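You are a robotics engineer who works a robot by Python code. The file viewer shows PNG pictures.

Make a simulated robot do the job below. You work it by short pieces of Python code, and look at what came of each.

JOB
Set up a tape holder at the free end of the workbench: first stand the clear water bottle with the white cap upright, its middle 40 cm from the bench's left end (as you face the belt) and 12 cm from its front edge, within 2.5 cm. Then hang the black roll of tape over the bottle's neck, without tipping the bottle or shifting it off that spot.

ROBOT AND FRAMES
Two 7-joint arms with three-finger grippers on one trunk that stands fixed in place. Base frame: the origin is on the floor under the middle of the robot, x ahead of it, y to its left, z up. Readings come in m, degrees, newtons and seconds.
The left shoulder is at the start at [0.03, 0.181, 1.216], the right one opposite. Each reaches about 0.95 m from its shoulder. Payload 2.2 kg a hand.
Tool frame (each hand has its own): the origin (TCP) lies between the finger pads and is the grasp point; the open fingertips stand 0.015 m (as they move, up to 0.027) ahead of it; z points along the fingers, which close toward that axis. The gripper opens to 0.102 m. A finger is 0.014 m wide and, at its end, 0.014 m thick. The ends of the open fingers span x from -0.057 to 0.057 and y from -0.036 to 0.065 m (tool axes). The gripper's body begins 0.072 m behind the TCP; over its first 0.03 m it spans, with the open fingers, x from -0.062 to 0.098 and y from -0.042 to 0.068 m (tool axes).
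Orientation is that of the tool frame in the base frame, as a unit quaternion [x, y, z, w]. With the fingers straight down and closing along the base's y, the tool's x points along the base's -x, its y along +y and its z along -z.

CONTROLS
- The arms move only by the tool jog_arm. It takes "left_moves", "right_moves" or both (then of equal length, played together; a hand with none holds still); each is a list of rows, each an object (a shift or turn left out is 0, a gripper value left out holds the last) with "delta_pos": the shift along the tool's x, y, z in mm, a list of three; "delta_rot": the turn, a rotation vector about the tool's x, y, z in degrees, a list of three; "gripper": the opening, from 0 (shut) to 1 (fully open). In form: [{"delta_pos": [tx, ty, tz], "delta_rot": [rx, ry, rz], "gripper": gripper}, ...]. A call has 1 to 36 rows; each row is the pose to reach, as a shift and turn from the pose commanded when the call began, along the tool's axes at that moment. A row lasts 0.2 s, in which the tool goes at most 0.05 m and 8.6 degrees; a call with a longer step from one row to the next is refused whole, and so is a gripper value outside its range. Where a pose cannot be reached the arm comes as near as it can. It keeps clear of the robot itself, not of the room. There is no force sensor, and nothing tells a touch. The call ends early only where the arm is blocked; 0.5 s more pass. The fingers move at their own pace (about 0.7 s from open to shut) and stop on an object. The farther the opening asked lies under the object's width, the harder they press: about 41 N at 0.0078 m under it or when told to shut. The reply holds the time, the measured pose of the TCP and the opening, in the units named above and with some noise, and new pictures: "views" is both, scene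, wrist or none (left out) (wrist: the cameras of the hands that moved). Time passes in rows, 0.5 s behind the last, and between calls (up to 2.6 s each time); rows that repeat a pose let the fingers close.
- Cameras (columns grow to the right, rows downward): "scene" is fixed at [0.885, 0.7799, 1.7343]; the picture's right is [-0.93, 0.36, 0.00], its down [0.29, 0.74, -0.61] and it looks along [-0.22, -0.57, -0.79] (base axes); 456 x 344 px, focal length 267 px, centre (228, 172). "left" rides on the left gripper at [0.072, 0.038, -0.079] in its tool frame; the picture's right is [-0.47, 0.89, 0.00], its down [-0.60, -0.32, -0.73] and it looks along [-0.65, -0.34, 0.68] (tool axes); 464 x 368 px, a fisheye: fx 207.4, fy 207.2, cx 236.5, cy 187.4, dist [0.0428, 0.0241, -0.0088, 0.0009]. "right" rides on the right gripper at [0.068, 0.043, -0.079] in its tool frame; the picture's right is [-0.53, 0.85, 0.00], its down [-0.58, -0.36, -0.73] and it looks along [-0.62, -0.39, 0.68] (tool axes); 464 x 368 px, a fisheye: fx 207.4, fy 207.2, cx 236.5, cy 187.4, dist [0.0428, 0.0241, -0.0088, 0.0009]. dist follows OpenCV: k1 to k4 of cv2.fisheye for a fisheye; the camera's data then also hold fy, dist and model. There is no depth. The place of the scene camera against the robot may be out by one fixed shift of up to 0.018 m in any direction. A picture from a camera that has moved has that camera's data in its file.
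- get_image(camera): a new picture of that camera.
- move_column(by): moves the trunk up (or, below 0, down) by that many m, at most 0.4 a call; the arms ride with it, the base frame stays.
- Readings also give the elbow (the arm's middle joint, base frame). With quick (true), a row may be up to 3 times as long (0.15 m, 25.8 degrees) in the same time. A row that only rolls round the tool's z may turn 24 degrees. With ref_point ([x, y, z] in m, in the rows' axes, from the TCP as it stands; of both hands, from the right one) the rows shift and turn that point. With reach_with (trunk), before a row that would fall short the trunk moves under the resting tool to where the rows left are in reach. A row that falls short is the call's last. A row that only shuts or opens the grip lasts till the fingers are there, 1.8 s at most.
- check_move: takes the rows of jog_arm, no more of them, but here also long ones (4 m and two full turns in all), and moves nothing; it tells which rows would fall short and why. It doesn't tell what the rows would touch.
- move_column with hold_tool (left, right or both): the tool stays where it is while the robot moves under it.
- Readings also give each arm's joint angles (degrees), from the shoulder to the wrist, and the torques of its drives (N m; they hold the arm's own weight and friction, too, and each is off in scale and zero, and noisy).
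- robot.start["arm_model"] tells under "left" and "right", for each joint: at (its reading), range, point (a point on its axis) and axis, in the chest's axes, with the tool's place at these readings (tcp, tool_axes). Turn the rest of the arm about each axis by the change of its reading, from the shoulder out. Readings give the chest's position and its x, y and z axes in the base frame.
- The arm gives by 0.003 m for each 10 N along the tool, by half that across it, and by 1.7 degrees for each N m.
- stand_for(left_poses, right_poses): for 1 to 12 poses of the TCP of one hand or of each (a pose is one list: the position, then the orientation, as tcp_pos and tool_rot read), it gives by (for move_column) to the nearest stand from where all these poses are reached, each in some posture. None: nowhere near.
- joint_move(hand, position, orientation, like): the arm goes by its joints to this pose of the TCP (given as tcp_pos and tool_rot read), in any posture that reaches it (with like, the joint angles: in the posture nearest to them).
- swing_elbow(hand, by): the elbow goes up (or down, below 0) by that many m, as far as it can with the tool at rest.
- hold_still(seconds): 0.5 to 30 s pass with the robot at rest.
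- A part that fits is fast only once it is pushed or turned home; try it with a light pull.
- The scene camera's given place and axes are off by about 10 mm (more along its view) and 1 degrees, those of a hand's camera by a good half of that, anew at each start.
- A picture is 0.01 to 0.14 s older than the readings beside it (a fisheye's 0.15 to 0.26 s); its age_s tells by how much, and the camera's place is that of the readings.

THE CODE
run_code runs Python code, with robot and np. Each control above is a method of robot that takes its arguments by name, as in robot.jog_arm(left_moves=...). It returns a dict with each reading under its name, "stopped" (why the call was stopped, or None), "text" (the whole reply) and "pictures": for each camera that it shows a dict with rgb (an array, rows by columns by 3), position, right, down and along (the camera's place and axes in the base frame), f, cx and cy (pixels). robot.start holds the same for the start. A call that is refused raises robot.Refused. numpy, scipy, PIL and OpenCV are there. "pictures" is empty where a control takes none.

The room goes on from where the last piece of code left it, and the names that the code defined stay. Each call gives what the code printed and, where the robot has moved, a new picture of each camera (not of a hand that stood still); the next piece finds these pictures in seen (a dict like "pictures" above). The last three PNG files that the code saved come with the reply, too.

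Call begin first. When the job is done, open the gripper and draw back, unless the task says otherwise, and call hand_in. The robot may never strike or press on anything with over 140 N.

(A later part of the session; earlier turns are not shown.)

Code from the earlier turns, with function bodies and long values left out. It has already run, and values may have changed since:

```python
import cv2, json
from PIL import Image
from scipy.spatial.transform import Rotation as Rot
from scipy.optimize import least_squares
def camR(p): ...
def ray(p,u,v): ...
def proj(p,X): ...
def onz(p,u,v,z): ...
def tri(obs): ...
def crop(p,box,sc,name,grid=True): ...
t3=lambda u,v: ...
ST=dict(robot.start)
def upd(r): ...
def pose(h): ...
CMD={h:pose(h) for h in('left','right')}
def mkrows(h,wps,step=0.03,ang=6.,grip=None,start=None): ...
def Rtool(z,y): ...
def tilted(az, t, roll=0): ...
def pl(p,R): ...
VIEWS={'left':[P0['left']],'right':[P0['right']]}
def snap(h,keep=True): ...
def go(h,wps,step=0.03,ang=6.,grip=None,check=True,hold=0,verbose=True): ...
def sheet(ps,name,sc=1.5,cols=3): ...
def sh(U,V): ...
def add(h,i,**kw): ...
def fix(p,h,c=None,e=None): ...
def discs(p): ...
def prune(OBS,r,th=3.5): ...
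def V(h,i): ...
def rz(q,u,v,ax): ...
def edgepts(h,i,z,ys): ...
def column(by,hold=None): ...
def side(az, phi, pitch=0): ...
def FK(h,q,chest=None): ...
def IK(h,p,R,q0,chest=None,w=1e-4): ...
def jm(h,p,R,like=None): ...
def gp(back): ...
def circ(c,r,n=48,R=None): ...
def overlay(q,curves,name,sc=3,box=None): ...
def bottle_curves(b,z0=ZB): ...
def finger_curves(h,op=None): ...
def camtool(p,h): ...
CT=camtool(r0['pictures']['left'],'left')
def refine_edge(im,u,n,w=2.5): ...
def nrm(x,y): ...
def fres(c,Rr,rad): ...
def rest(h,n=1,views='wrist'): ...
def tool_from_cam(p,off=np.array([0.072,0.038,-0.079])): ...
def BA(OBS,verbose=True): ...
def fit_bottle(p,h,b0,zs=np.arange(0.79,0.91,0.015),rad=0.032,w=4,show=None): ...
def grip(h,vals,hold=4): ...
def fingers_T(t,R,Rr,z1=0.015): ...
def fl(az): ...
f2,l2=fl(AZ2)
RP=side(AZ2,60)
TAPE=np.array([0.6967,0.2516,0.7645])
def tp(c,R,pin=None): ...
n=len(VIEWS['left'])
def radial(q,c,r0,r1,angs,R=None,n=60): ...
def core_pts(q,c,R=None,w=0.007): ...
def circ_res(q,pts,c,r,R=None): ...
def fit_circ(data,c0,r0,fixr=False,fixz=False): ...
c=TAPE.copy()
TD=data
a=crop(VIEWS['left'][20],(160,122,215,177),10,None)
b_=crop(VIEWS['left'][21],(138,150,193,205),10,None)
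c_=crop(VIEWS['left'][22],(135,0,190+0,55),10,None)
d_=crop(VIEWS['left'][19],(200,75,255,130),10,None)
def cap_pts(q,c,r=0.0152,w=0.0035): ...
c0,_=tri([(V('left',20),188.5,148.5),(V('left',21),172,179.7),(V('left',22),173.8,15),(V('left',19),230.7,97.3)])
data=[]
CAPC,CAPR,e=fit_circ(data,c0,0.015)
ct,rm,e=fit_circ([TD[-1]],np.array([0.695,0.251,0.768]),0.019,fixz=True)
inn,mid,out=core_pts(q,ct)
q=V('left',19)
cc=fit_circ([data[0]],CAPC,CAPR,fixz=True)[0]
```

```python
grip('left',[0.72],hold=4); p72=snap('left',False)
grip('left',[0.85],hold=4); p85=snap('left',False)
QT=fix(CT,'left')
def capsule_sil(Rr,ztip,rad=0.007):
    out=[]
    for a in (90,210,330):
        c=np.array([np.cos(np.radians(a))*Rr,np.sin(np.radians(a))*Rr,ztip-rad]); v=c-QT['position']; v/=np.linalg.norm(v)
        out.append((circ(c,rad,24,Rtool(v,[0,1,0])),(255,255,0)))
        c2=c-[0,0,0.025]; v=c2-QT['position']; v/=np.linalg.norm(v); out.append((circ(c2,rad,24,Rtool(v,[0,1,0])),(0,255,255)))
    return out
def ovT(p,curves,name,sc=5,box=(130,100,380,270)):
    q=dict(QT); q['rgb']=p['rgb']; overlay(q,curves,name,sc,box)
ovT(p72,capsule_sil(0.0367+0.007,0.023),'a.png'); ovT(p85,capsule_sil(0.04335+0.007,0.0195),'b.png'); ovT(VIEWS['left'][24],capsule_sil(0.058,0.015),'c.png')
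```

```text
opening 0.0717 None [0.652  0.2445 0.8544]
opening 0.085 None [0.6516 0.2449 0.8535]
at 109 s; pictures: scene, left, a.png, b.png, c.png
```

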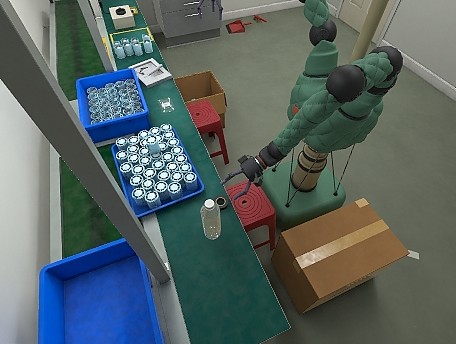

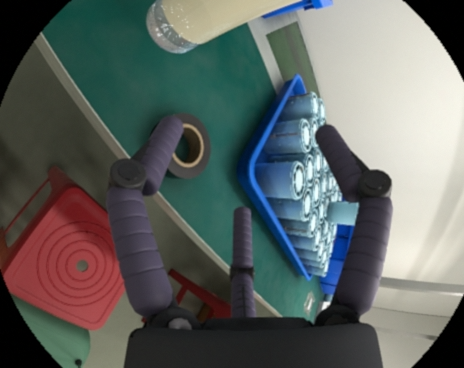

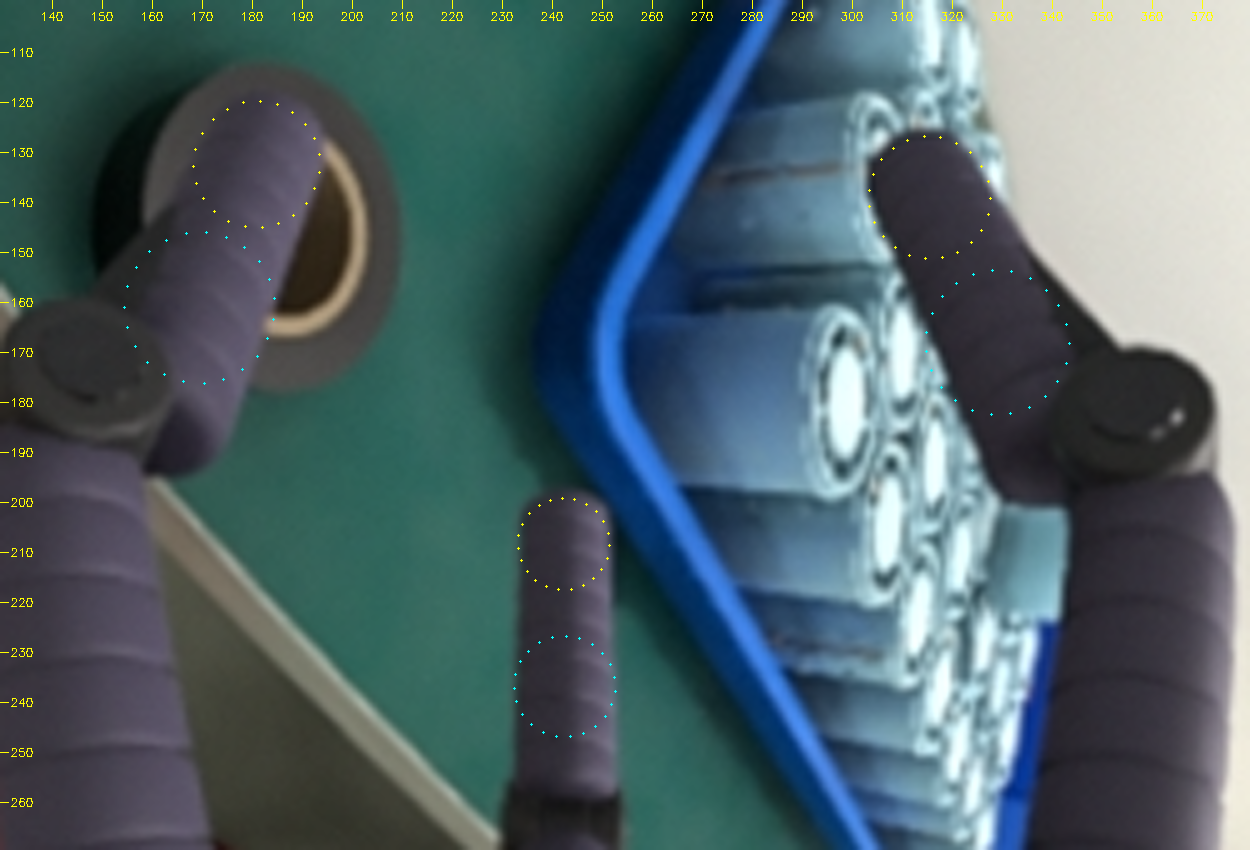

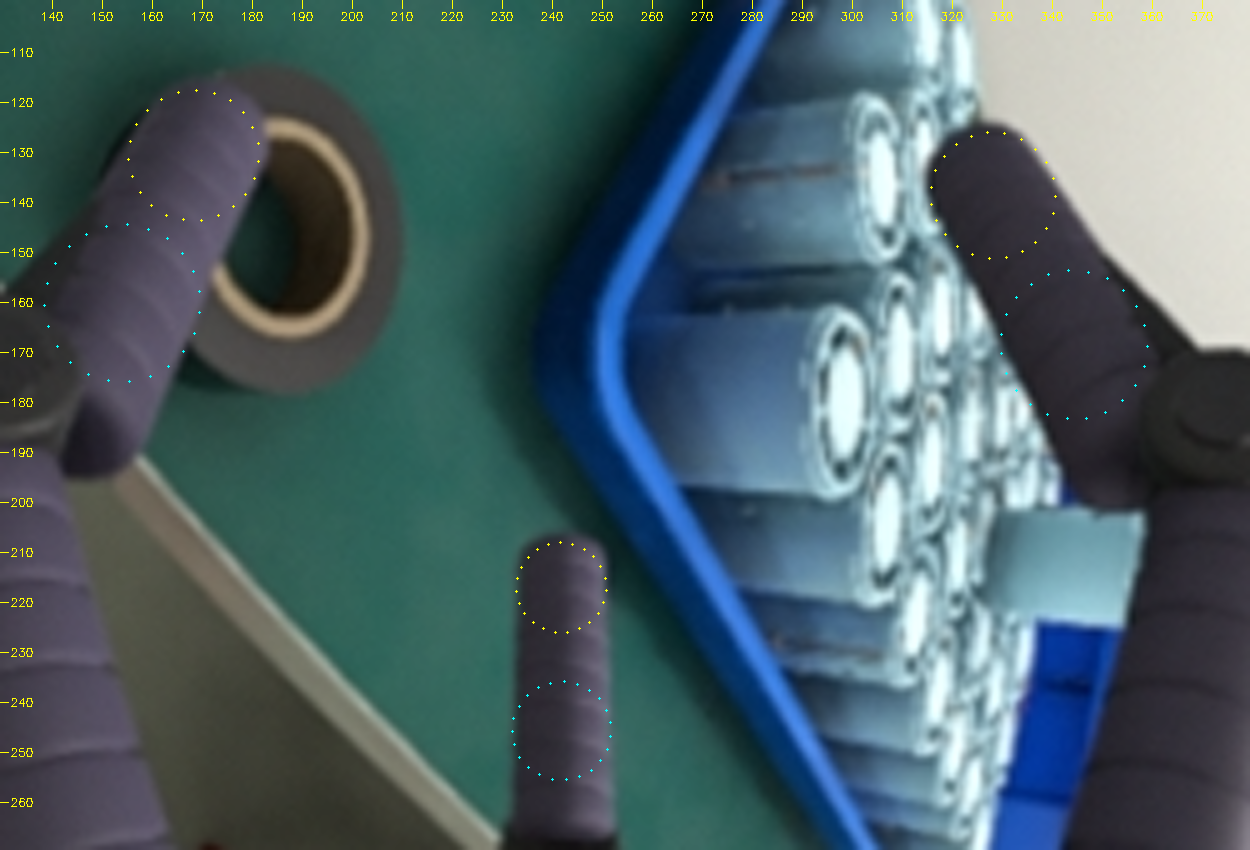

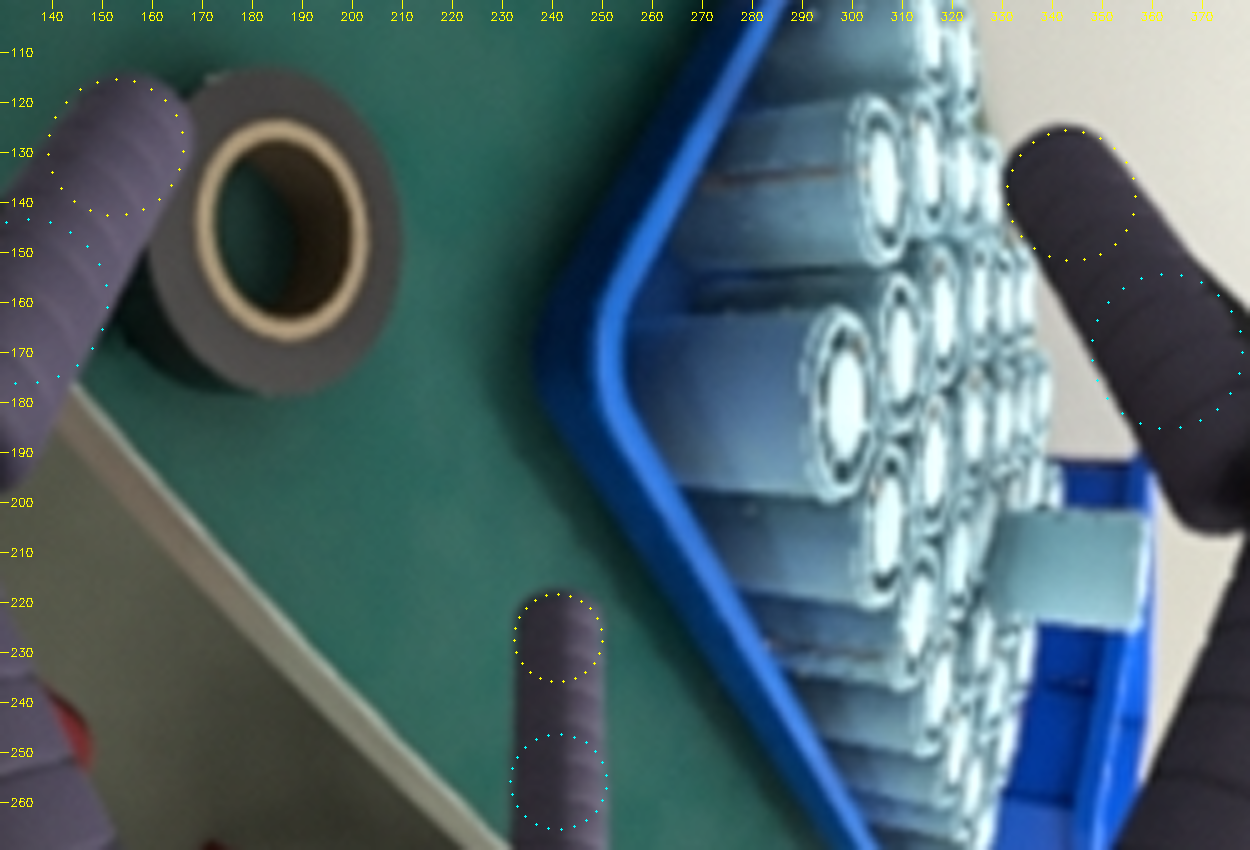

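```python
PIN=np.array([0,-0.022,0.012]); AZ3=7; RT=side(AZ3,90,25); f3,l3=fl(AZ3)
TC=np.array([0.6948,0.2512,0.7675]); RMID=0.0186
go('left',[(tp([TC[0],TC[1],0.81],RT),RT),(tp([TC[0],TC[1],0.785],RT),RT)],step=0.012,hold=3)
def meas_tape(p,c0,fixr=True):
    q=fix(p,'left'); c=np.array(c0)
    for it in range(3):
        inn,mid,out=core_pts(q,c,w=0.006); c,rm,e=fit_circ([(q,mid)],c,RMID,fixr=fixr,fixz=not fixr)
    t,R=tool_from_cam(p); d=c-(t+R.apply(PIN))
    print('n',len(mid),'centre',c,'r %.4f e %.2f'%(rm,e),'from pinch: fwd %.1f left %.1f up %.1f'%(d@f3*1e3,d@l3*1e3,d[2]*1e3)); return c
p=snap('left'); meas_tape(p,TC); meas_tape(p,TC,False); print(ST['left_joint torques'])
```

```text
left at [0.6902 0.2496 0.8094] err mm [-3.0337 -1.4077 -0.6102] deg 0.46 open 0.085
n 36 centre [0.6942 0.2503 0.7694] r 0.0186 e 0.02 from pinch: fwd 2.0 left 0.1 up -14.0
n 36 centre [0.6955 0.249  0.7675] r 0.0189 e 0.02 from pinch: fwd 3.1 left -1.3 up -15.9
[-7.05, -20.3, -10.45, -3.32, -0.33, -1.52, -0.1]
at 112 s; pictures: scene, left
```

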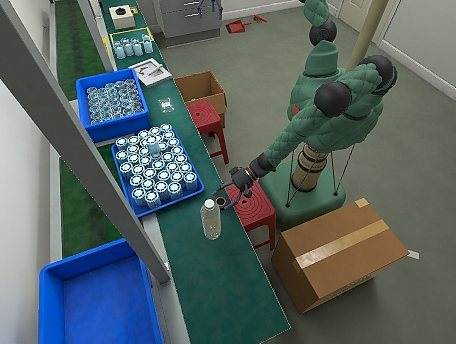

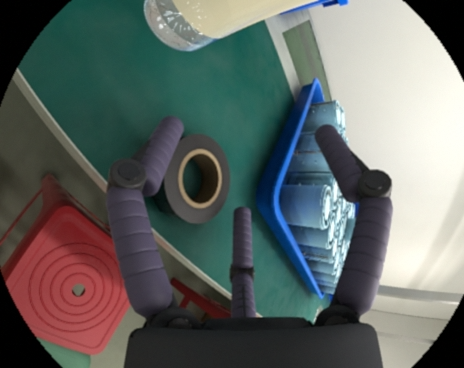

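```python
pc=CMD['left'][0]+0.0025*f3-0.0005*l3
for dz in (-0.010,-0.016,-0.0195):
    go('left',(pc+[0,0,dz],RT),step=0.005,hold=3)
    p=snap('left'); meas_tape(p,TC); meas_tape(p,TC,False); print(ST['left_joint torques'])
crop(p,(120,100,280,270),6,'t.png')
```

```text
left at [0.694  0.2486 0.8009] err mm [-1.776  -2.2161  0.8898] deg 0.46 open 0.085
n 36 centre [0.695  0.2502 0.7701] r 0.0186 e 0.02 from pinch: fwd -0.5 left 0.7 up -5.5
n 36 centre [0.6968 0.2483 0.7675] r 0.0191 e 0.02 from pinch: fwd 1.1 left -1.4 up -8.1
[-6.89, -20.4, -10.12, -3.51, -0.38, -1.54, -0.08]
left at [0.6939 0.2499 0.7933] err mm [-1.876  -0.9161 -0.7102] deg 0.46 open 0.085
n 36 centre [0.6934 0.2494 0.7697] r 0.0186 e 0.03 from pinch: fwd -0.9 left 0.4 up 0.6
n 36 centre [0.6952 0.2477 0.7675] r 0.0191 e 0.03 from pinch: fwd 0.7 left -1.5 up -1.6
[-7.28, -20.08, -10.24, -3.36, -0.4, -1.49, -0.13]
left at [0.6919 0.2508 0.7901] err mm [-3.876  -0.0161 -0.4102] deg 0.46 open 0.085
n 36 centre [0.6948 0.2494 0.7693] r 0.0186 e 0.02 from pinch: fwd -0.5 left 0.2 up 4.5
n 36 centre [0.6962 0.248  0.7675] r 0.0190 e 0.03 from pinch: fwd 0.8 left -1.4 up 2.6
[-7.02, -20.39, -9.95, -3.5, -0.44, -1.59, -0.09]
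at 115 s; pictures: scene, left, t.png
```

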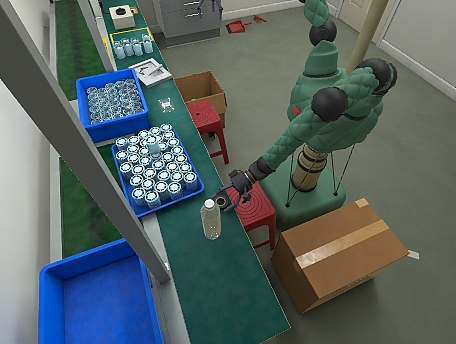

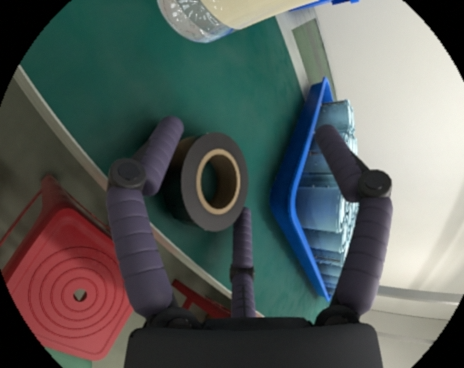

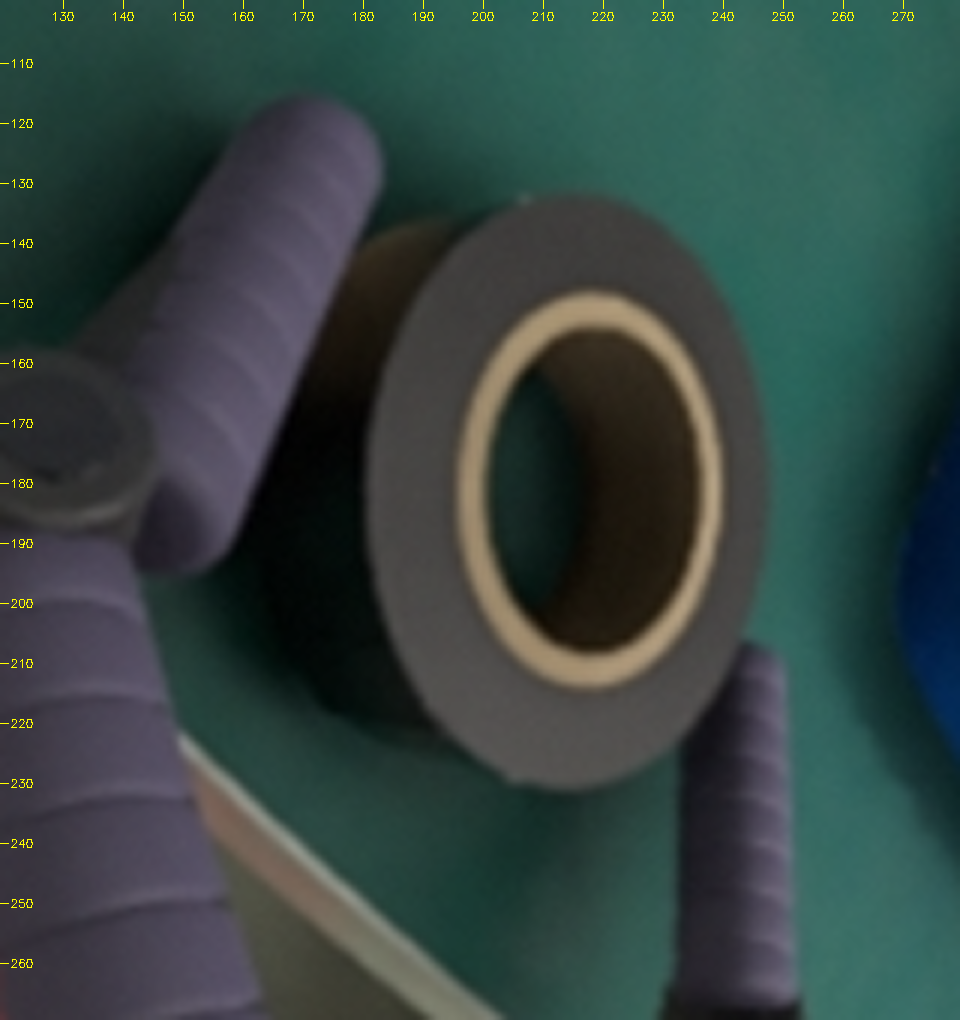

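```python
for dz in (-0.021,-0.0225,-0.0238):
    go('left',(pc+[0,0,dz],RT),step=0.005,hold=2,verbose=False)
    p=snap('left'); meas_tape(p,TC); print(dz,ST['left_joint torques'])
    if ST['left_joint torques'][5]>-1.25: print('touch'); break
```

```text
n 36 centre [0.6949 0.2496 0.768 ] r 0.0186 e 0.02 from pinch: fwd -0.8 left 0.7 up 6.2
-0.021 [-7.07, -20.27, -10.32, -3.45, -0.38, -1.55, -0.11]
n 36 centre [0.6943 0.2501 0.7688] r 0.0186 e 0.02 from pinch: fwd -0.6 left 0.9 up 6.9
-0.0225 [-6.39, -19.22, -9.25, -3.18, -0.22, -1.24, -0.09]
touch
at 116 s; pictures: scene
```

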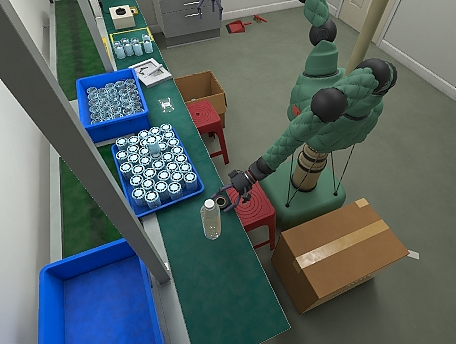

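```python
go('left',(pc+[0,0,-0.022]-0.0*l3,RT),hold=1)
for g in ([0.80,0.76,0.72],[0.68],[0.64]):
    grip('left',g,hold=3); print(g[-1]*0.102, ST['left_joint torques']); p=snap('left'); meas_tape(p,TC)
crop(p,(120,100,280,270),6,'t.png')
```

```text
left at [0.695  0.2487 0.7883] err mm [-0.776  -2.1161  0.2898] deg 0.46 open 0.0849
opening 0.071 None [0.6954 0.2486 0.7886]
0.07343999999999999 [-7.05, -20.23, -10.18, -3.74, -0.43, -1.59, -0.07]
n 36 centre [0.6946 0.2503 0.7697] r 0.0186 e 0.02 from pinch: fwd -1.2 left 0.4 up 6.3
opening 0.0696 None [0.6934 0.2487 0.7883]
0.06936 [-5.49, -18.32, -8.84, -3.18, 0.03, -1.06, -0.06]
n 36 centre [0.6949 0.2499 0.7697] r 0.0186 e 0.04 from pinch: fwd -0.7 left 0.3 up 5.9
opening 0.0686 None [0.6933 0.2487 0.7882]
0.06527999999999999 [-6.19, -18.11, -9.29, -3.24, -0.04, -0.82, -0.1]
n 36 centre [0.695  0.2499 0.7696] r 0.0186 e 0.02 from pinch: fwd -0.5 left 0.2 up 6.0
at 127 s; pictures: scene, left, t.png
```

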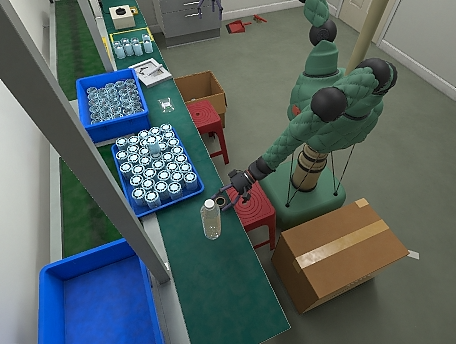

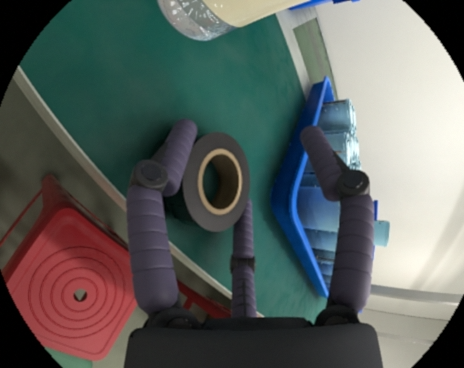

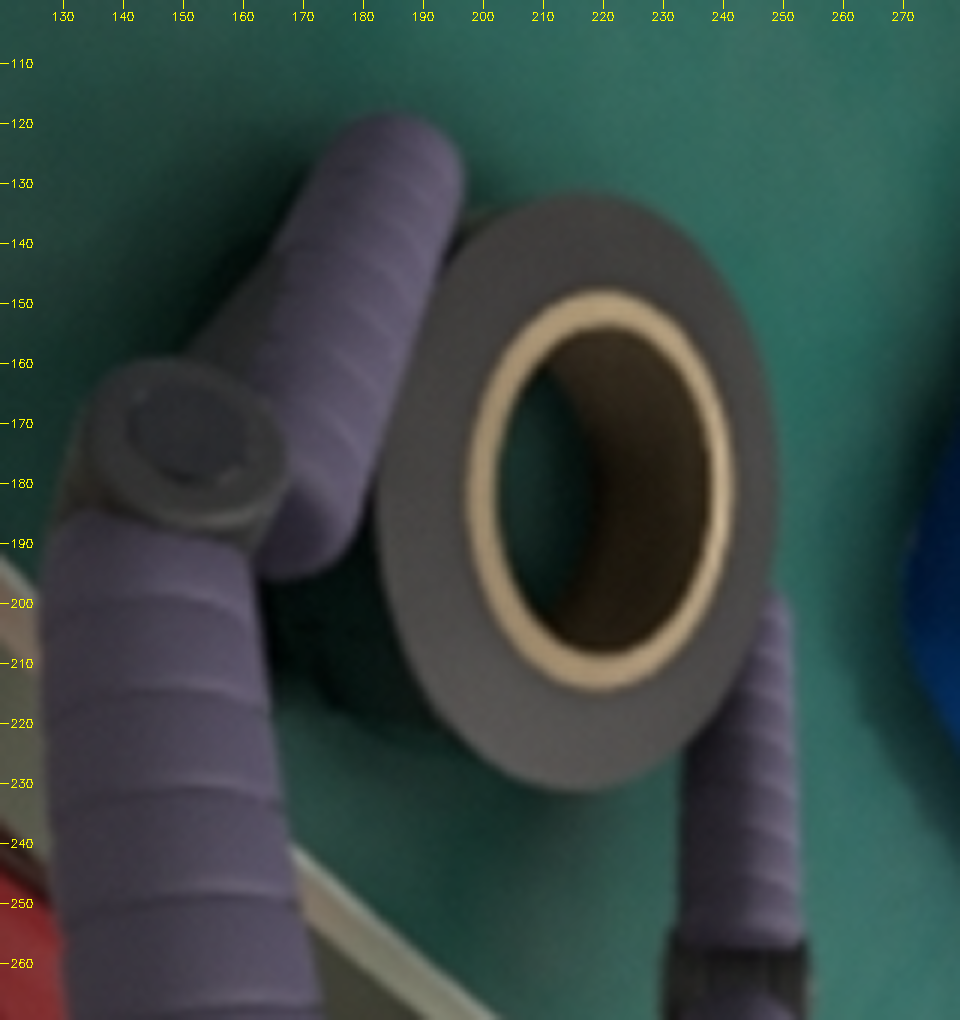

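```python
go('left',(CMD['left'][0]+[0,0,0.01],RT),step=0.003)
go('left',(CMD['left'][0]+[0,0,0.03],RT),step=0.01,hold=3)
TT=dict(c=PIN+RT.inv().apply([0,0,0.006]),R=RT.inv())   # tape top centre and axes in the tool frame
def tape_in_tool(p,verbose=True):
    q=dict(QT); q['rgb']=p['rgb']; c,R=TT['c'],TT['R']
    for it in range(3):
        inn,mid,out=core_pts(q,c,R,w=0.006)
        f=lambda x:circ_res(q,mid,c+x[:3],RMID,R*Rot.from_rotvec([x[3],x[4],0]))*1000
        s_=least_squares(f,np.zeros(5),loss='soft_l1',f_scale=0.1,x_scale=[.001]*3+[.02]*2); c=c+s_.x[:3]; R=R*Rot.from_rotvec([s_.x[3],s_.x[4],0])
    TT['c'],TT['R']=c,R; t,Rt=tool_from_cam(p); n=(Rt*R).apply([0,0,1])
    if verbose: print('tape in tool',c*1000,'n',len(mid),'e %.3f'%np.median(abs(s_.fun)),'world',t+Rt.apply(c),'tilt deg (toward x,y)',np.degrees(n[:2]))
    return t+Rt.apply(c),n
for k in range(2): p=snap('left'); tape_in_tool(p)
print(ST['left_joint torques'])
```

```text
left at [0.6927 0.2493 0.7975] err mm [-3.076  -1.5161 -0.5102] deg 0.46 open 0.0686
left at [0.6937 0.2485 0.8274] err mm [-2.076  -2.3161 -0.6102] deg 0.46 open 0.0686
tape in tool [  0.2224 -16.8386   8.9263] n 36 e 0.020 world [0.6948 0.2497 0.8071] tilt deg (toward x,y) [0.0815 0.0594]
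tape in tool [  0.2    -16.8524   8.9513] n 36 e 0.017 world [0.6948 0.2497 0.8071] tilt deg (toward x,y) [0.0538 0.0666]
[-6.99, -19.43, -10.58, -4.08, -0.49, -1.8, -0.05]
at 129 s; pictures: scene, left
```

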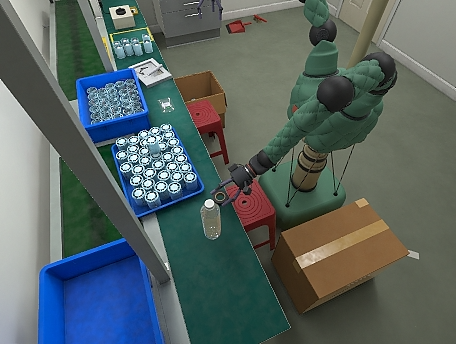

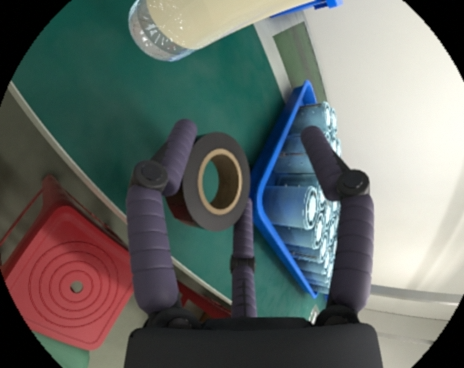

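```python
R13=side(13,90,25)
def tcp_for(c,R=R13): return np.array(c)-R.apply(TT['c'])
go('left',[(tcp_for([0.69,0.25,1.03],RT),RT),(tcp_for([0.725,0.335,1.03]),R13)],step=0.02,ang=3,hold=3)
p=snap('left'); tape_in_tool(p)
RO=side(70,212,25); PO=np.array([0.690,0.150,1.005])
print(ST['right_joint angles'],pose('right')[0])
for g0 in ([30,30,20,80,0,50,0],[30,30,20,80,-80,50,80],[30,30,20,80,80,50,-80],[30,30,20,80,0,-50,0]):
    q,e=IK('right',PO,RO,g0); print(np.round(q),e,FK('right',q)[2][[3,5]])
wps=[([0.52,-0.25,1.12],tilted(30,30,40)),([0.62,0.02,1.05],side(55,212,30)),(PO,RO)]
rows,_=mkrows('right',wps,step=0.045,ang=8); print(len(rows),robot.check_move(right_moves=rows)['text'])
```

```text
left at [0.723  0.3337 1.049 ] err mm [-1.0799 -0.8823 -0.0565] deg 0.53 open 0.0686
tape in tool [  0.1275 -16.8615   9.0172] n 36 e 0.029 world [0.7235 0.3337 1.0285] tilt deg (toward x,y) [ 0.0639 -0.1306]
[37.9, 21.6, -11.6, 87.8, -16.6, 70.1, -64.0] [ 0.418  -0.5807  1.1223]
[ -11.   54.   14.   70. -105.  -37.   24.] 2.5629909627988937e-07 [[ 0.3606 -0.1707  1.2969]
 [ 0.6191 -0.0446  1.1015]]
[ -11.   50.   23.   63. -107.  -37.   27.] 8.160297599524378e-08 [[ 0.355  -0.1694  1.2902]
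 [ 0.6191 -0.0446  1.1015]]
[ -11.   44.   39.   50.   69.   39. -148.] 8.339776396584197e-08 [[ 0.3423 -0.1659  1.2732]
 [ 0.6193 -0.0447  1.1016]]
[ -11.   53.   15.   69. -105.  -37.   24.] 2.2523771416677858e-07 [[ 0.3598 -0.1705  1.296 ]
 [ 0.6191 -0.0446  1.1015]]
19 every row is in reach
at 133 s; pictures: scene, left
```

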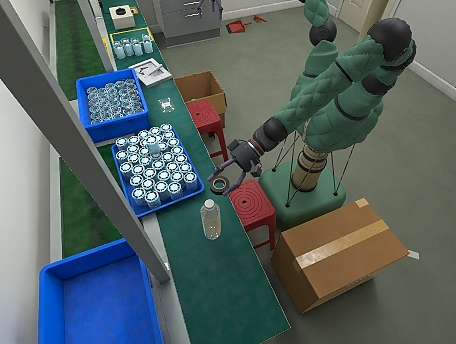

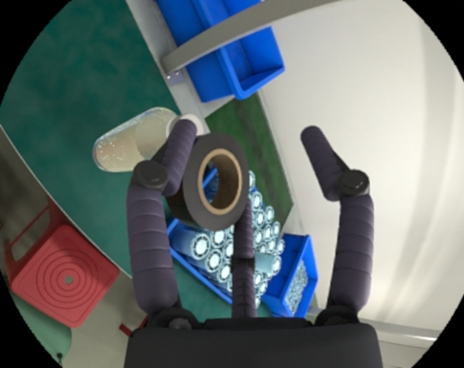

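```python
go('left',(tcp_for([CAPC[0],CAPC[1],1.02]),R13),step=0.012,hold=2)
go('right',wps,step=0.035,ang=6,grip=0.7,hold=3)
pr=snap('right'); p=snap('left'); tape_in_tool(p)
qr=fix(pr,'right'); print(proj(qr,CAPC),qr['position'])
u=proj(qr,CAPC).astype(int); crop(pr,(u[0]-50,max(u[1]-45,0),u[0]+50,u[1]+45),10,'r.png')
```

```text
left at [0.7652 0.3555 1.0382] err mm [-1.5007 -1.3994 -0.8925] deg 0.42 open 0.0686
right at [0.6882 0.154  1.0066] err mm [-1.8  4.   1.6] deg 0.19 open 0.0686
tape in tool [  0.1251 -16.8216   8.9449] n 36 e 0.045 world [0.7671 0.3578 1.0171] tilt deg (toward x,y) [ 0.04   -0.2298]
[235.2196 104.8765] [0.6599 0.0658 0.9773]
at 141 s; pictures: scene, right, left, r.png
```

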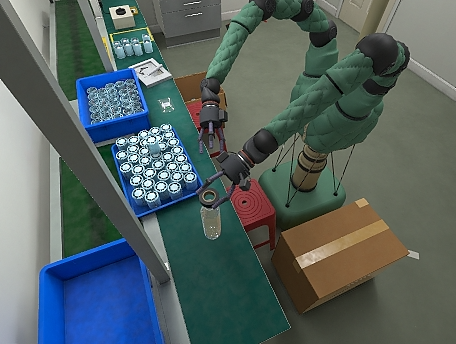

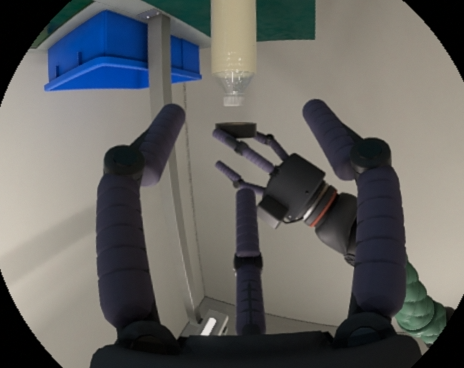

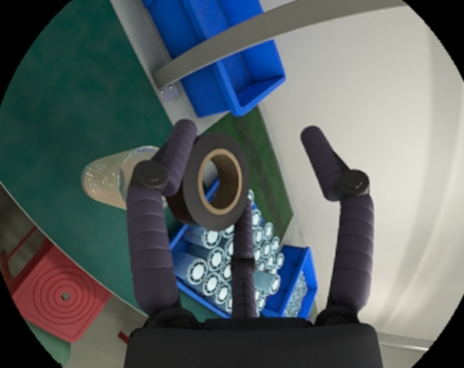

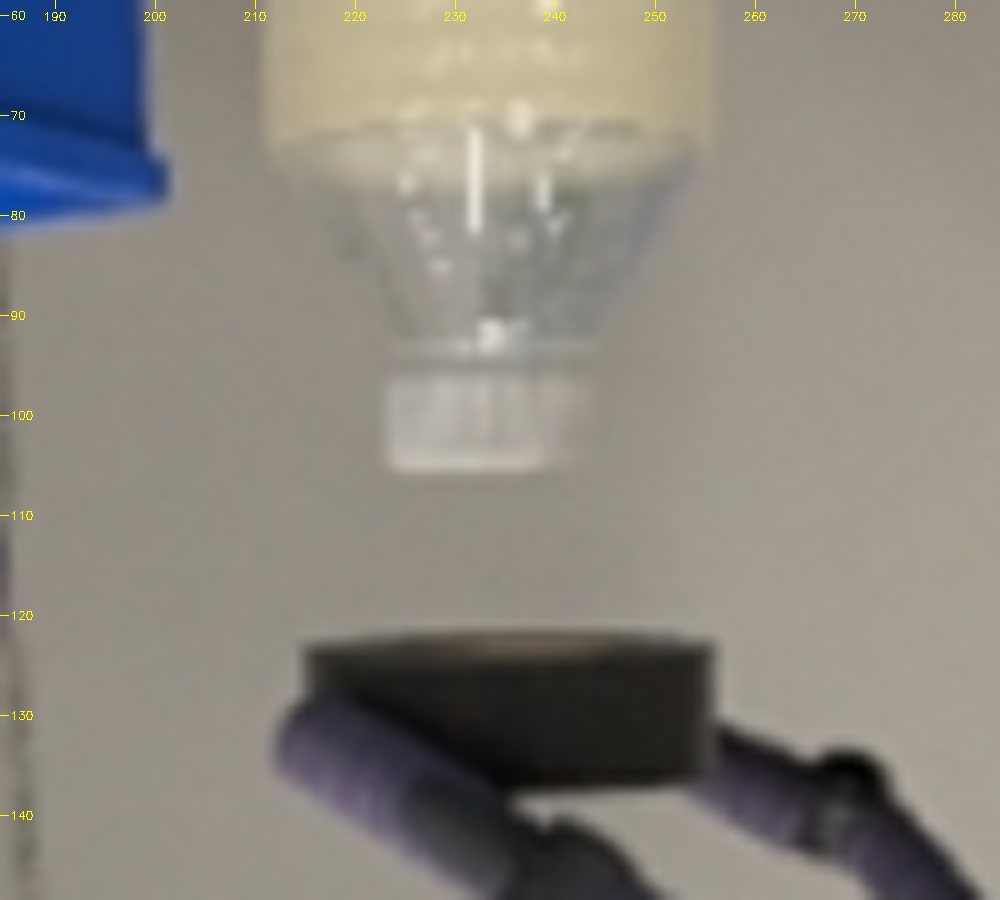

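```python
def avg(h,n=3):
    ps=[snap(h,False) for _ in range(n)]; p=dict(ps[-1]); p['rgb']=np.mean([x['rgb'] for x in ps],0).round().astype(np.uint8); return p
def strip(q,ax,z0,z1,half=0.045):
    o=q['position']; v=np.r_[ax[:2]-o[:2],0]; v/=np.linalg.norm(v); lat=np.array([v[1],-v[0],0])  # lat: to the right seen from the camera
    ss=np.arange(-half,half,0.0002); zs=np.linspace(z0,z1,7)
    P=np.array([np.r_[ax[:2],z]+ss[:,None]*lat for z in zs]); uv=proj(q,P).astype(np.float32)
    return ss,cv2.remap(q['rgb'].astype(np.float32),uv[...,0],uv[...,1],cv2.INTER_CUBIC).mean(0),lat
def edge1(ss,g,s0,w=0.005):
    d=abs(np.gradient(np.convolve(g,np.ones(5)/5,'same'))); m=abs(ss-s0)<w; dd=np.maximum(d[m]-0.4*d[m].max(),0); return ss[m]@dd/dd.sum()
def side_meas(pr,ztape_bot,verbose=True):
    q=fix(pr,'right')
    ss,c,lat=strip(q,CAPC,0.895,0.918); g=c[:,0]-c[:,2]; b1,b2=edge1(ss,g,-0.031),edge1(ss,g,0.034)
    ss,c,lat=strip(q,CAPC,0.962,0.970); g=c.sum(1); c1,c2=edge1(ss,g,-0.013,0.004),edge1(ss,g,0.0175,0.004)
    ss,c,lat=strip(q,CAPC,ztape_bot+0.002,ztape_bot+0.006); g=c.sum(1); t1,t2=edge1(ss,g,-0.030,0.008),edge1(ss,g,0.032,0.008)
    o=q['position']; v=np.r_[CAPC[:2]-o[:2],0]; v/=np.linalg.norm(v)
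    zz=np.arange(0.95,1.02,0.0002)
    def col(s,back): 
        uv=proj(q,np.r_[CAPC[:2],0]+s*lat-back*v+zz[:,None]*np.array([0,0,1.])).astype(np.float32); return cv2.remap(q['rgb'].astype(np.float32),uv[None,:,0],uv[None,:,1],cv2.INTER_CUBIC)[0].sum(1)
    zb=[edge1(zz,col((t1+t2)/2+s,0),ztape_bot,0.005) for s in(-0.026,0.026)]
    if verbose: print('body %.1f %.1f mid %.1f | cap %.1f %.1f mid %.1f | tape %.1f %.1f mid %.1f | tape bottom z'%tuple(np.array([b1,b2,(b1+b2)/2,c1,c2,(c1+c2)/2,t1,t2,(t1+t2)/2])*1000),np.round(zb,4),'cap top',round(edge1(zz,col(0.004,0),0.972,0.004),4),'lat',lat)
    return (t1+t2)/2-(b1+b2)/2,lat
pr=avg('right'); off,lat=side_meas(pr,0.999); print(off)
pcur=CMD['left'][0]-off*lat+[0,0,-0.021]
go('left',(pcur,R13),step=0.006,hold=3)
pr=avg('right'); off,lat=side_meas(pr,0.978); print(off)
p=avg('left'); tape_in_tool(p); print(ST['left_joint torques'])
crop(pr,(185,60,285,150),10,'r.png'); crop(p,(170,125,260,235),10,'t.png')
```

```text
body -29.8 34.0 mid 2.1 | cap -9.9 17.3 mid 3.7 | tape -30.2 30.2 mid 0.0 | tape bottom z [0.9989 0.9985] cap top 0.9734 lat [ 0.9379 -0.3468  0.    ]
-0.0020301427137715197
left at [0.7669 0.3564 1.0178] err mm [-1.7048  0.2048 -0.2925] deg 0.49 open 0.0686
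body -30.7 33.0 mid 1.1 | cap -14.5 16.4 mid 0.9 | tape -29.4 31.4 mid 1.0 | tape bottom z [0.9767 0.9769] cap top 0.9741 lat [ 0.9379 -0.3469  0.    ]
-0.00013055799057341312
tape in tool [  0.1377 -16.8815   9.0221] n 34 e 0.026 world [0.7683 0.3557 0.9981] tilt deg (toward x,y) [0.0086 0.0911]
[-7.49, -21.19, -12.88, -6.14, -0.28, -1.39, -0.11]
at 143 s; pictures: scene, left, r.png, t.png
```

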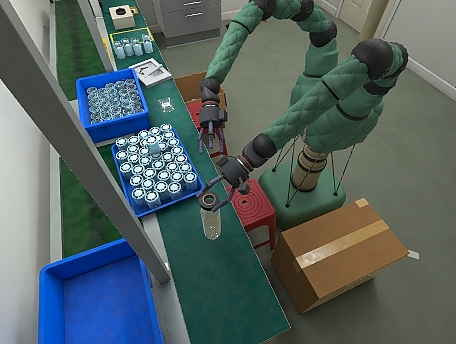

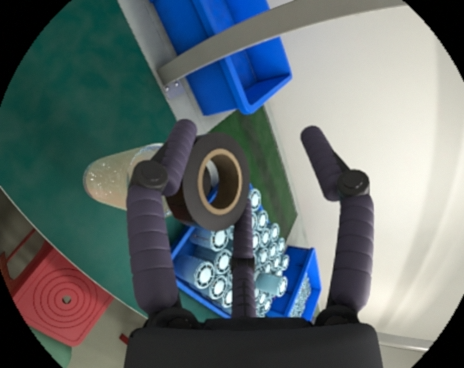

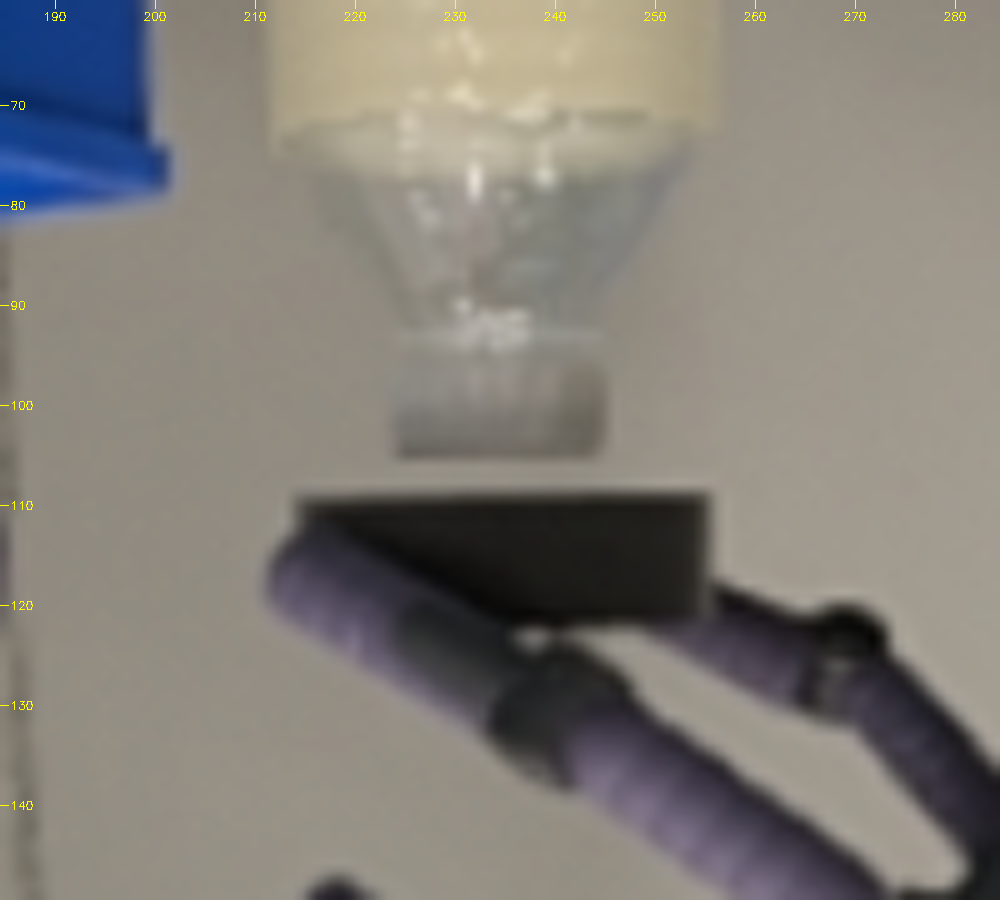

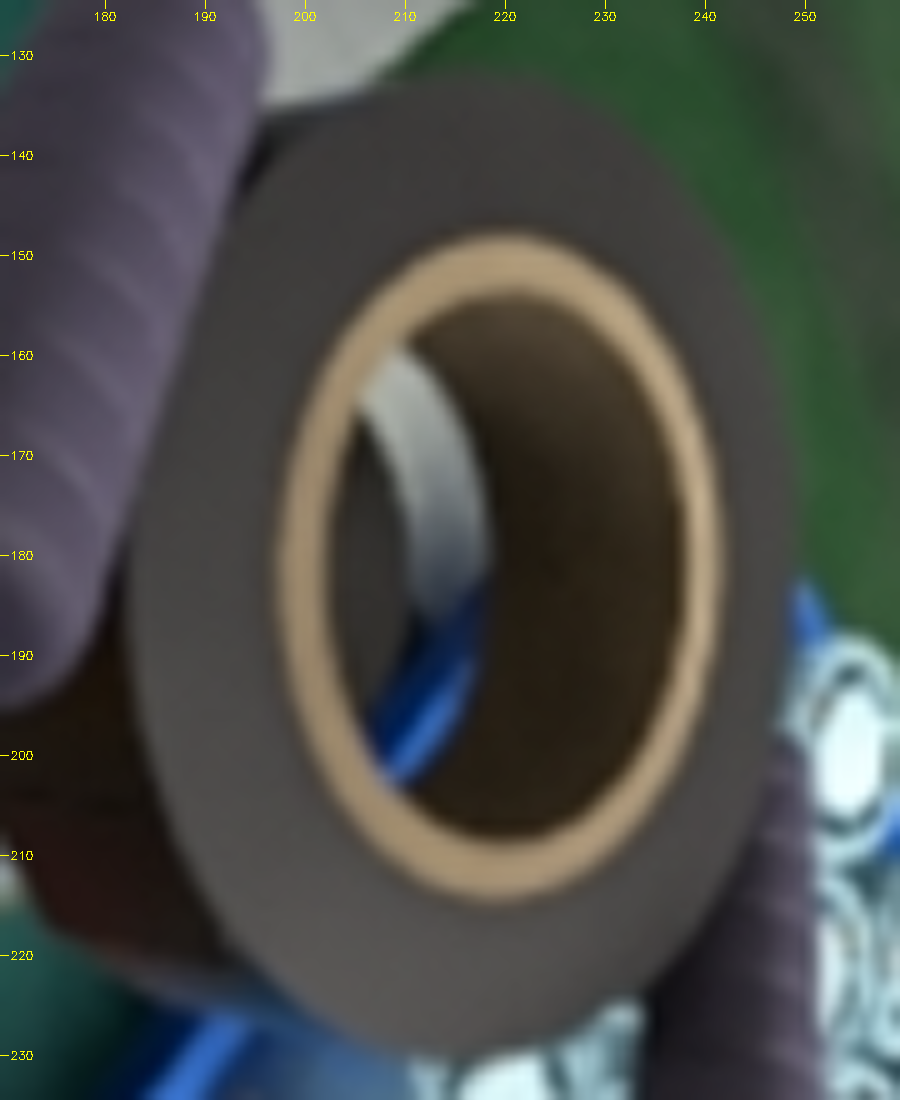

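```python
def hole_meas(p,gap):
    q=dict(QT); q['rgb']=p['rgb']; c,R=TT['c'],TT['R']; nz=R.apply([0,0,1]); t,Rt=tool_from_cam(p)
    v=R.inv().apply(c-q['position']); a0=np.arctan2(v[1],v[0]); angs=a0+np.radians(np.arange(-44,45,4))
    cb=c-0.019*nz
    rs,uv,C=radial(q,cb,0.006,0.022,angs,R,n=120); hp=[];cp=[]
    for U,col in zip(uv,C):
        g=np.convolve(np.gradient(np.sqrt(np.maximum(col,0)).sum(1)),np.ones(5)/5,'same'); g[:4]=0; g[-4:]=0
        def sub(k,sg):
            lo,hi=max(k-12,0),min(k+13,120); w=np.maximum(sg*g[lo:hi]-0.4*sg*g[k],0); f=np.arange(lo,hi)@w/w.sum()
            return [np.interp(f,np.arange(120),U[:,0]),np.interp(f,np.arange(120),U[:,1])]
        m=np.where(rs>0.0145)[0]; k=m[g[m].argmin()]; hp.append(sub(k,-1))
        # cap rim: rise before the hole's rim, inside the visible window
        ok=[j for j in range(4,k-4) if circ_res(q,[U[j]],c,0,R)[0]<0.0158]
        if ok:
            j=ok[int(np.argmax(g[ok]))]
            if g[j]>0.08 and j>ok[0]+2: cp.append(sub(j,1))
    def fitc(pts,c0,r):
        f=lambda x:circ_res(q,pts,c0+R.apply([x[0],x[1],0]),r,R)*1000
        s_=least_squares(f,[0,0],loss='soft_l1',f_scale=0.15,x_scale=0.001); d=(Rt*R).apply([*s_.x,0]); return d,np.median(abs(s_.fun))
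    vw=(Rt*R).apply([np.cos(a0),np.sin(a0),0]); lw=np.array([-vw[1],vw[0],0])
    dh,e1=fitc(hp,cb,0.017); dc,e2=fitc(cp,cb-gap*nz,0.0151)
    print('hole bottom along %.2f left %.2f (e %.2f n %d) | cap along %.2f left %.2f (e %.2f n %d)'%(dh@vw*1e3,dh@lw*1e3,e1,len(hp),dc@vw*1e3,dc@lw*1e3,e2,len(cp)),'view',vw)
    im=crop(np.clip((p['rgb']/255.)**0.6*255,0,255).astype(np.uint8),(190,145,245,215),14,None)
    for u in hp: cv2.circle(im,tuple(((np.array(u)-[190,145]+.5)*14).astype(int)),2,(255,0,0),-1)
    for u in cp: cv2.circle(im,tuple(((np.array(u)-[190,145]+.5)*14).astype(int)),2,(0,255,0),-1)
    Image.fromarray(im).save('t.png')
    return dh,dc,vw,lw
_=hole_meas(p,0.005)
pcur=pcur+[0,0,-0.003]
go('left',(pcur,R13),step=0.003,hold=3)
pr=avg('right'); off,lat=side_meas(pr,0.974); print(off)
p=avg('left'); tape_in_tool(p); print(ST['left_joint torques']); dh,dc,vw,lw=hole_meas(p,0.002)
crop(pr,(200,80,270,135),12,'r.png')
```

```text
hole bottom along 1.09 left -0.24 (e 0.20 n 23) | cap along 1.77 left -5.70 (e 1.02 n 23) view [ 0.7783 -0.6279  0.0009]
left at [0.7672 0.3549 1.0142] err mm [-1.4048 -1.2952 -0.8925] deg 0.49 open 0.0686
body -30.5 33.1 mid 1.3 | cap -14.5 16.5 mid 1.0 | tape -28.5 31.7 mid 1.6 | tape bottom z [0.9749 0.9745] cap top 0.9744 lat [ 0.9379 -0.3469  0.    ]
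0.0003324324995265509
tape in tool [  0.1383 -16.8876   9.0354] n 35 e 0.015 world [0.7677 0.3557 0.9941] tilt deg (toward x,y) [-0.0721  0.1514]
[-7.01, -21.08, -13.23, -6.07, -0.36, -1.45, -0.12]
hole bottom along 1.06 left -0.20 (e 0.17 n 23) | cap along -0.98 left -3.85 (e 0.63 n 23) view [ 0.7791 -0.6269  0.0026]
at 144 s; pictures: scene, left, t.png, r.png
```

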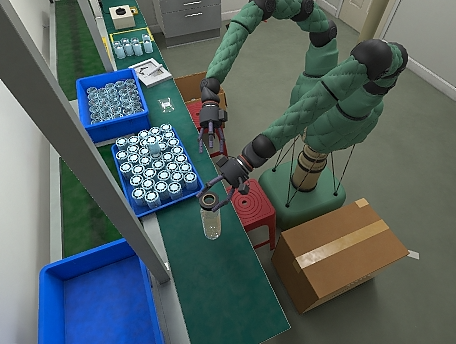

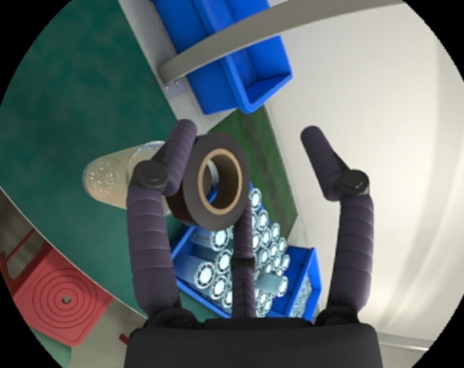

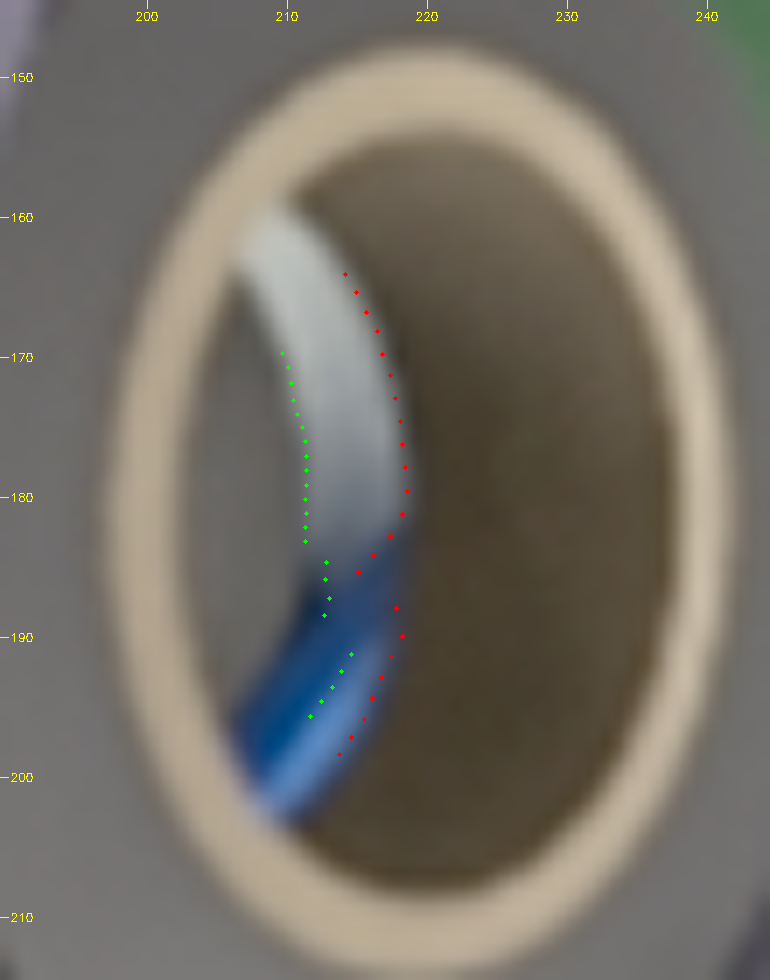

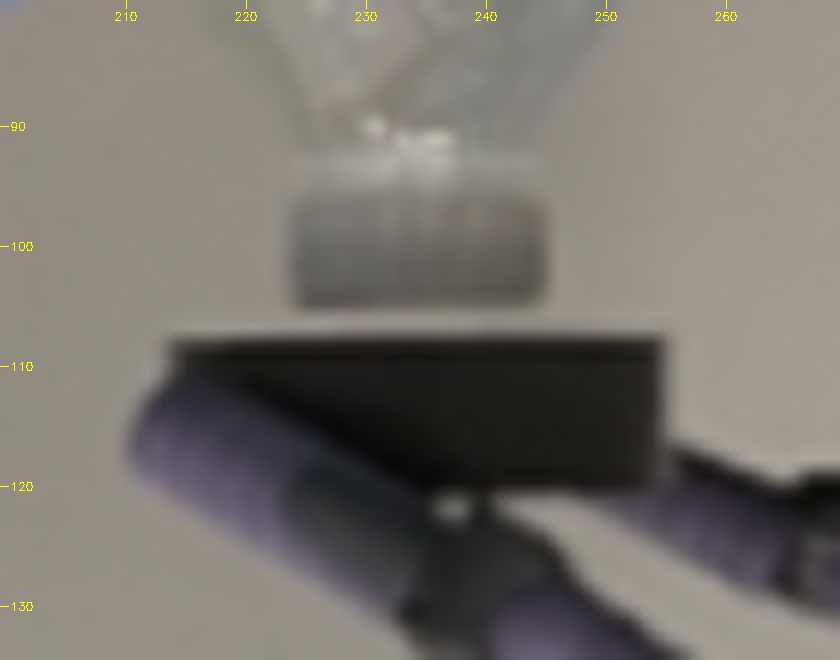

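```python
pcur=pcur-0.0005*lat
ims=[];ims2=[]
for k,dz in enumerate((-0.003,-0.003,-0.003)):
    pcur=pcur+[0,0,dz]; go('left',(pcur,R13),step=0.0015,hold=3)
    pr=avg('right',2); p=avg('left',2); c,n=tape_in_tool(p); side_meas(pr,c[2]-0.0195); print(ST['left_joint torques'])
    ims.append(crop(pr,(200,70,270,135),6,None)); ims2.append(crop(np.clip((p['rgb']/255.)**0.6*255,0,255).astype(np.uint8),(185,148,255,213),6,None))
    if ST['left_joint torques'][5]>-1.05 or abs(n[:2]).max()>0.03: print('contact?'); break
Image.fromarray(np.vstack([np.hstack(ims),np.hstack(ims2)])).save('s.png')
```

```text
left at [0.7669 0.3571 1.0117] err mm [-1.2359  0.7313 -0.3925] deg 0.49 open 0.0686
tape in tool [  0.1256 -16.906    9.0418] n 35 e 0.019 world [0.767  0.3561 0.9921] tilt deg (toward x,y) [-0.0611  0.1577]
body -30.6 33.2 mid 1.3 | cap -14.3 16.6 mid 1.2 | tape -29.1 31.6 mid 1.3 | tape bottom z [0.9721 0.9725] cap top 0.9717 lat [ 0.9379 -0.3469  0.    ]
[-7.58, -21.54, -12.67, -6.03, -0.41, -1.65, -0.06]
left at [0.7664 0.355  1.0087] err mm [-1.7359 -1.3687 -0.3925] deg 0.49 open 0.0686
tape in tool [  0.1467 -16.8806   9.0248] n 36 e 0.023 world [0.768  0.355  0.9891] tilt deg (toward x,y) [0.0614 0.1077]
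body -30.6 33.0 mid 1.2 | cap -14.4 16.7 mid 1.2 | tape -28.6 32.6 mid 2.0 | tape bottom z [0.9687 0.9684] cap top 0.9687 lat [ 0.9379 -0.3469  0.    ]
[-7.03, -21.78, -12.96, -6.04, -0.36, -1.45, -0.1]
left at [0.7666 0.3551 1.0063] err mm [-1.5359 -1.2687  0.2075] deg 0.49 open 0.0686
tape in tool [  0.1618 -16.8516   8.9768] n 36 e 0.031 world [0.7676 0.3561 0.9869] tilt deg (toward x,y) [0.0843 0.0344]
body -30.6 33.0 mid 1.2 | cap -14.5 16.7 mid 1.1 | tape -29.5 32.6 mid 1.5 | tape bottom z [0.9657 0.9657] cap top 0.9738 lat [ 0.9379 -0.3469  0.    ]
[-7.07, -21.75, -12.84, -5.86, -0.43, -1.44, -0.09]
at 148 s; pictures: scene, left, s.png
```

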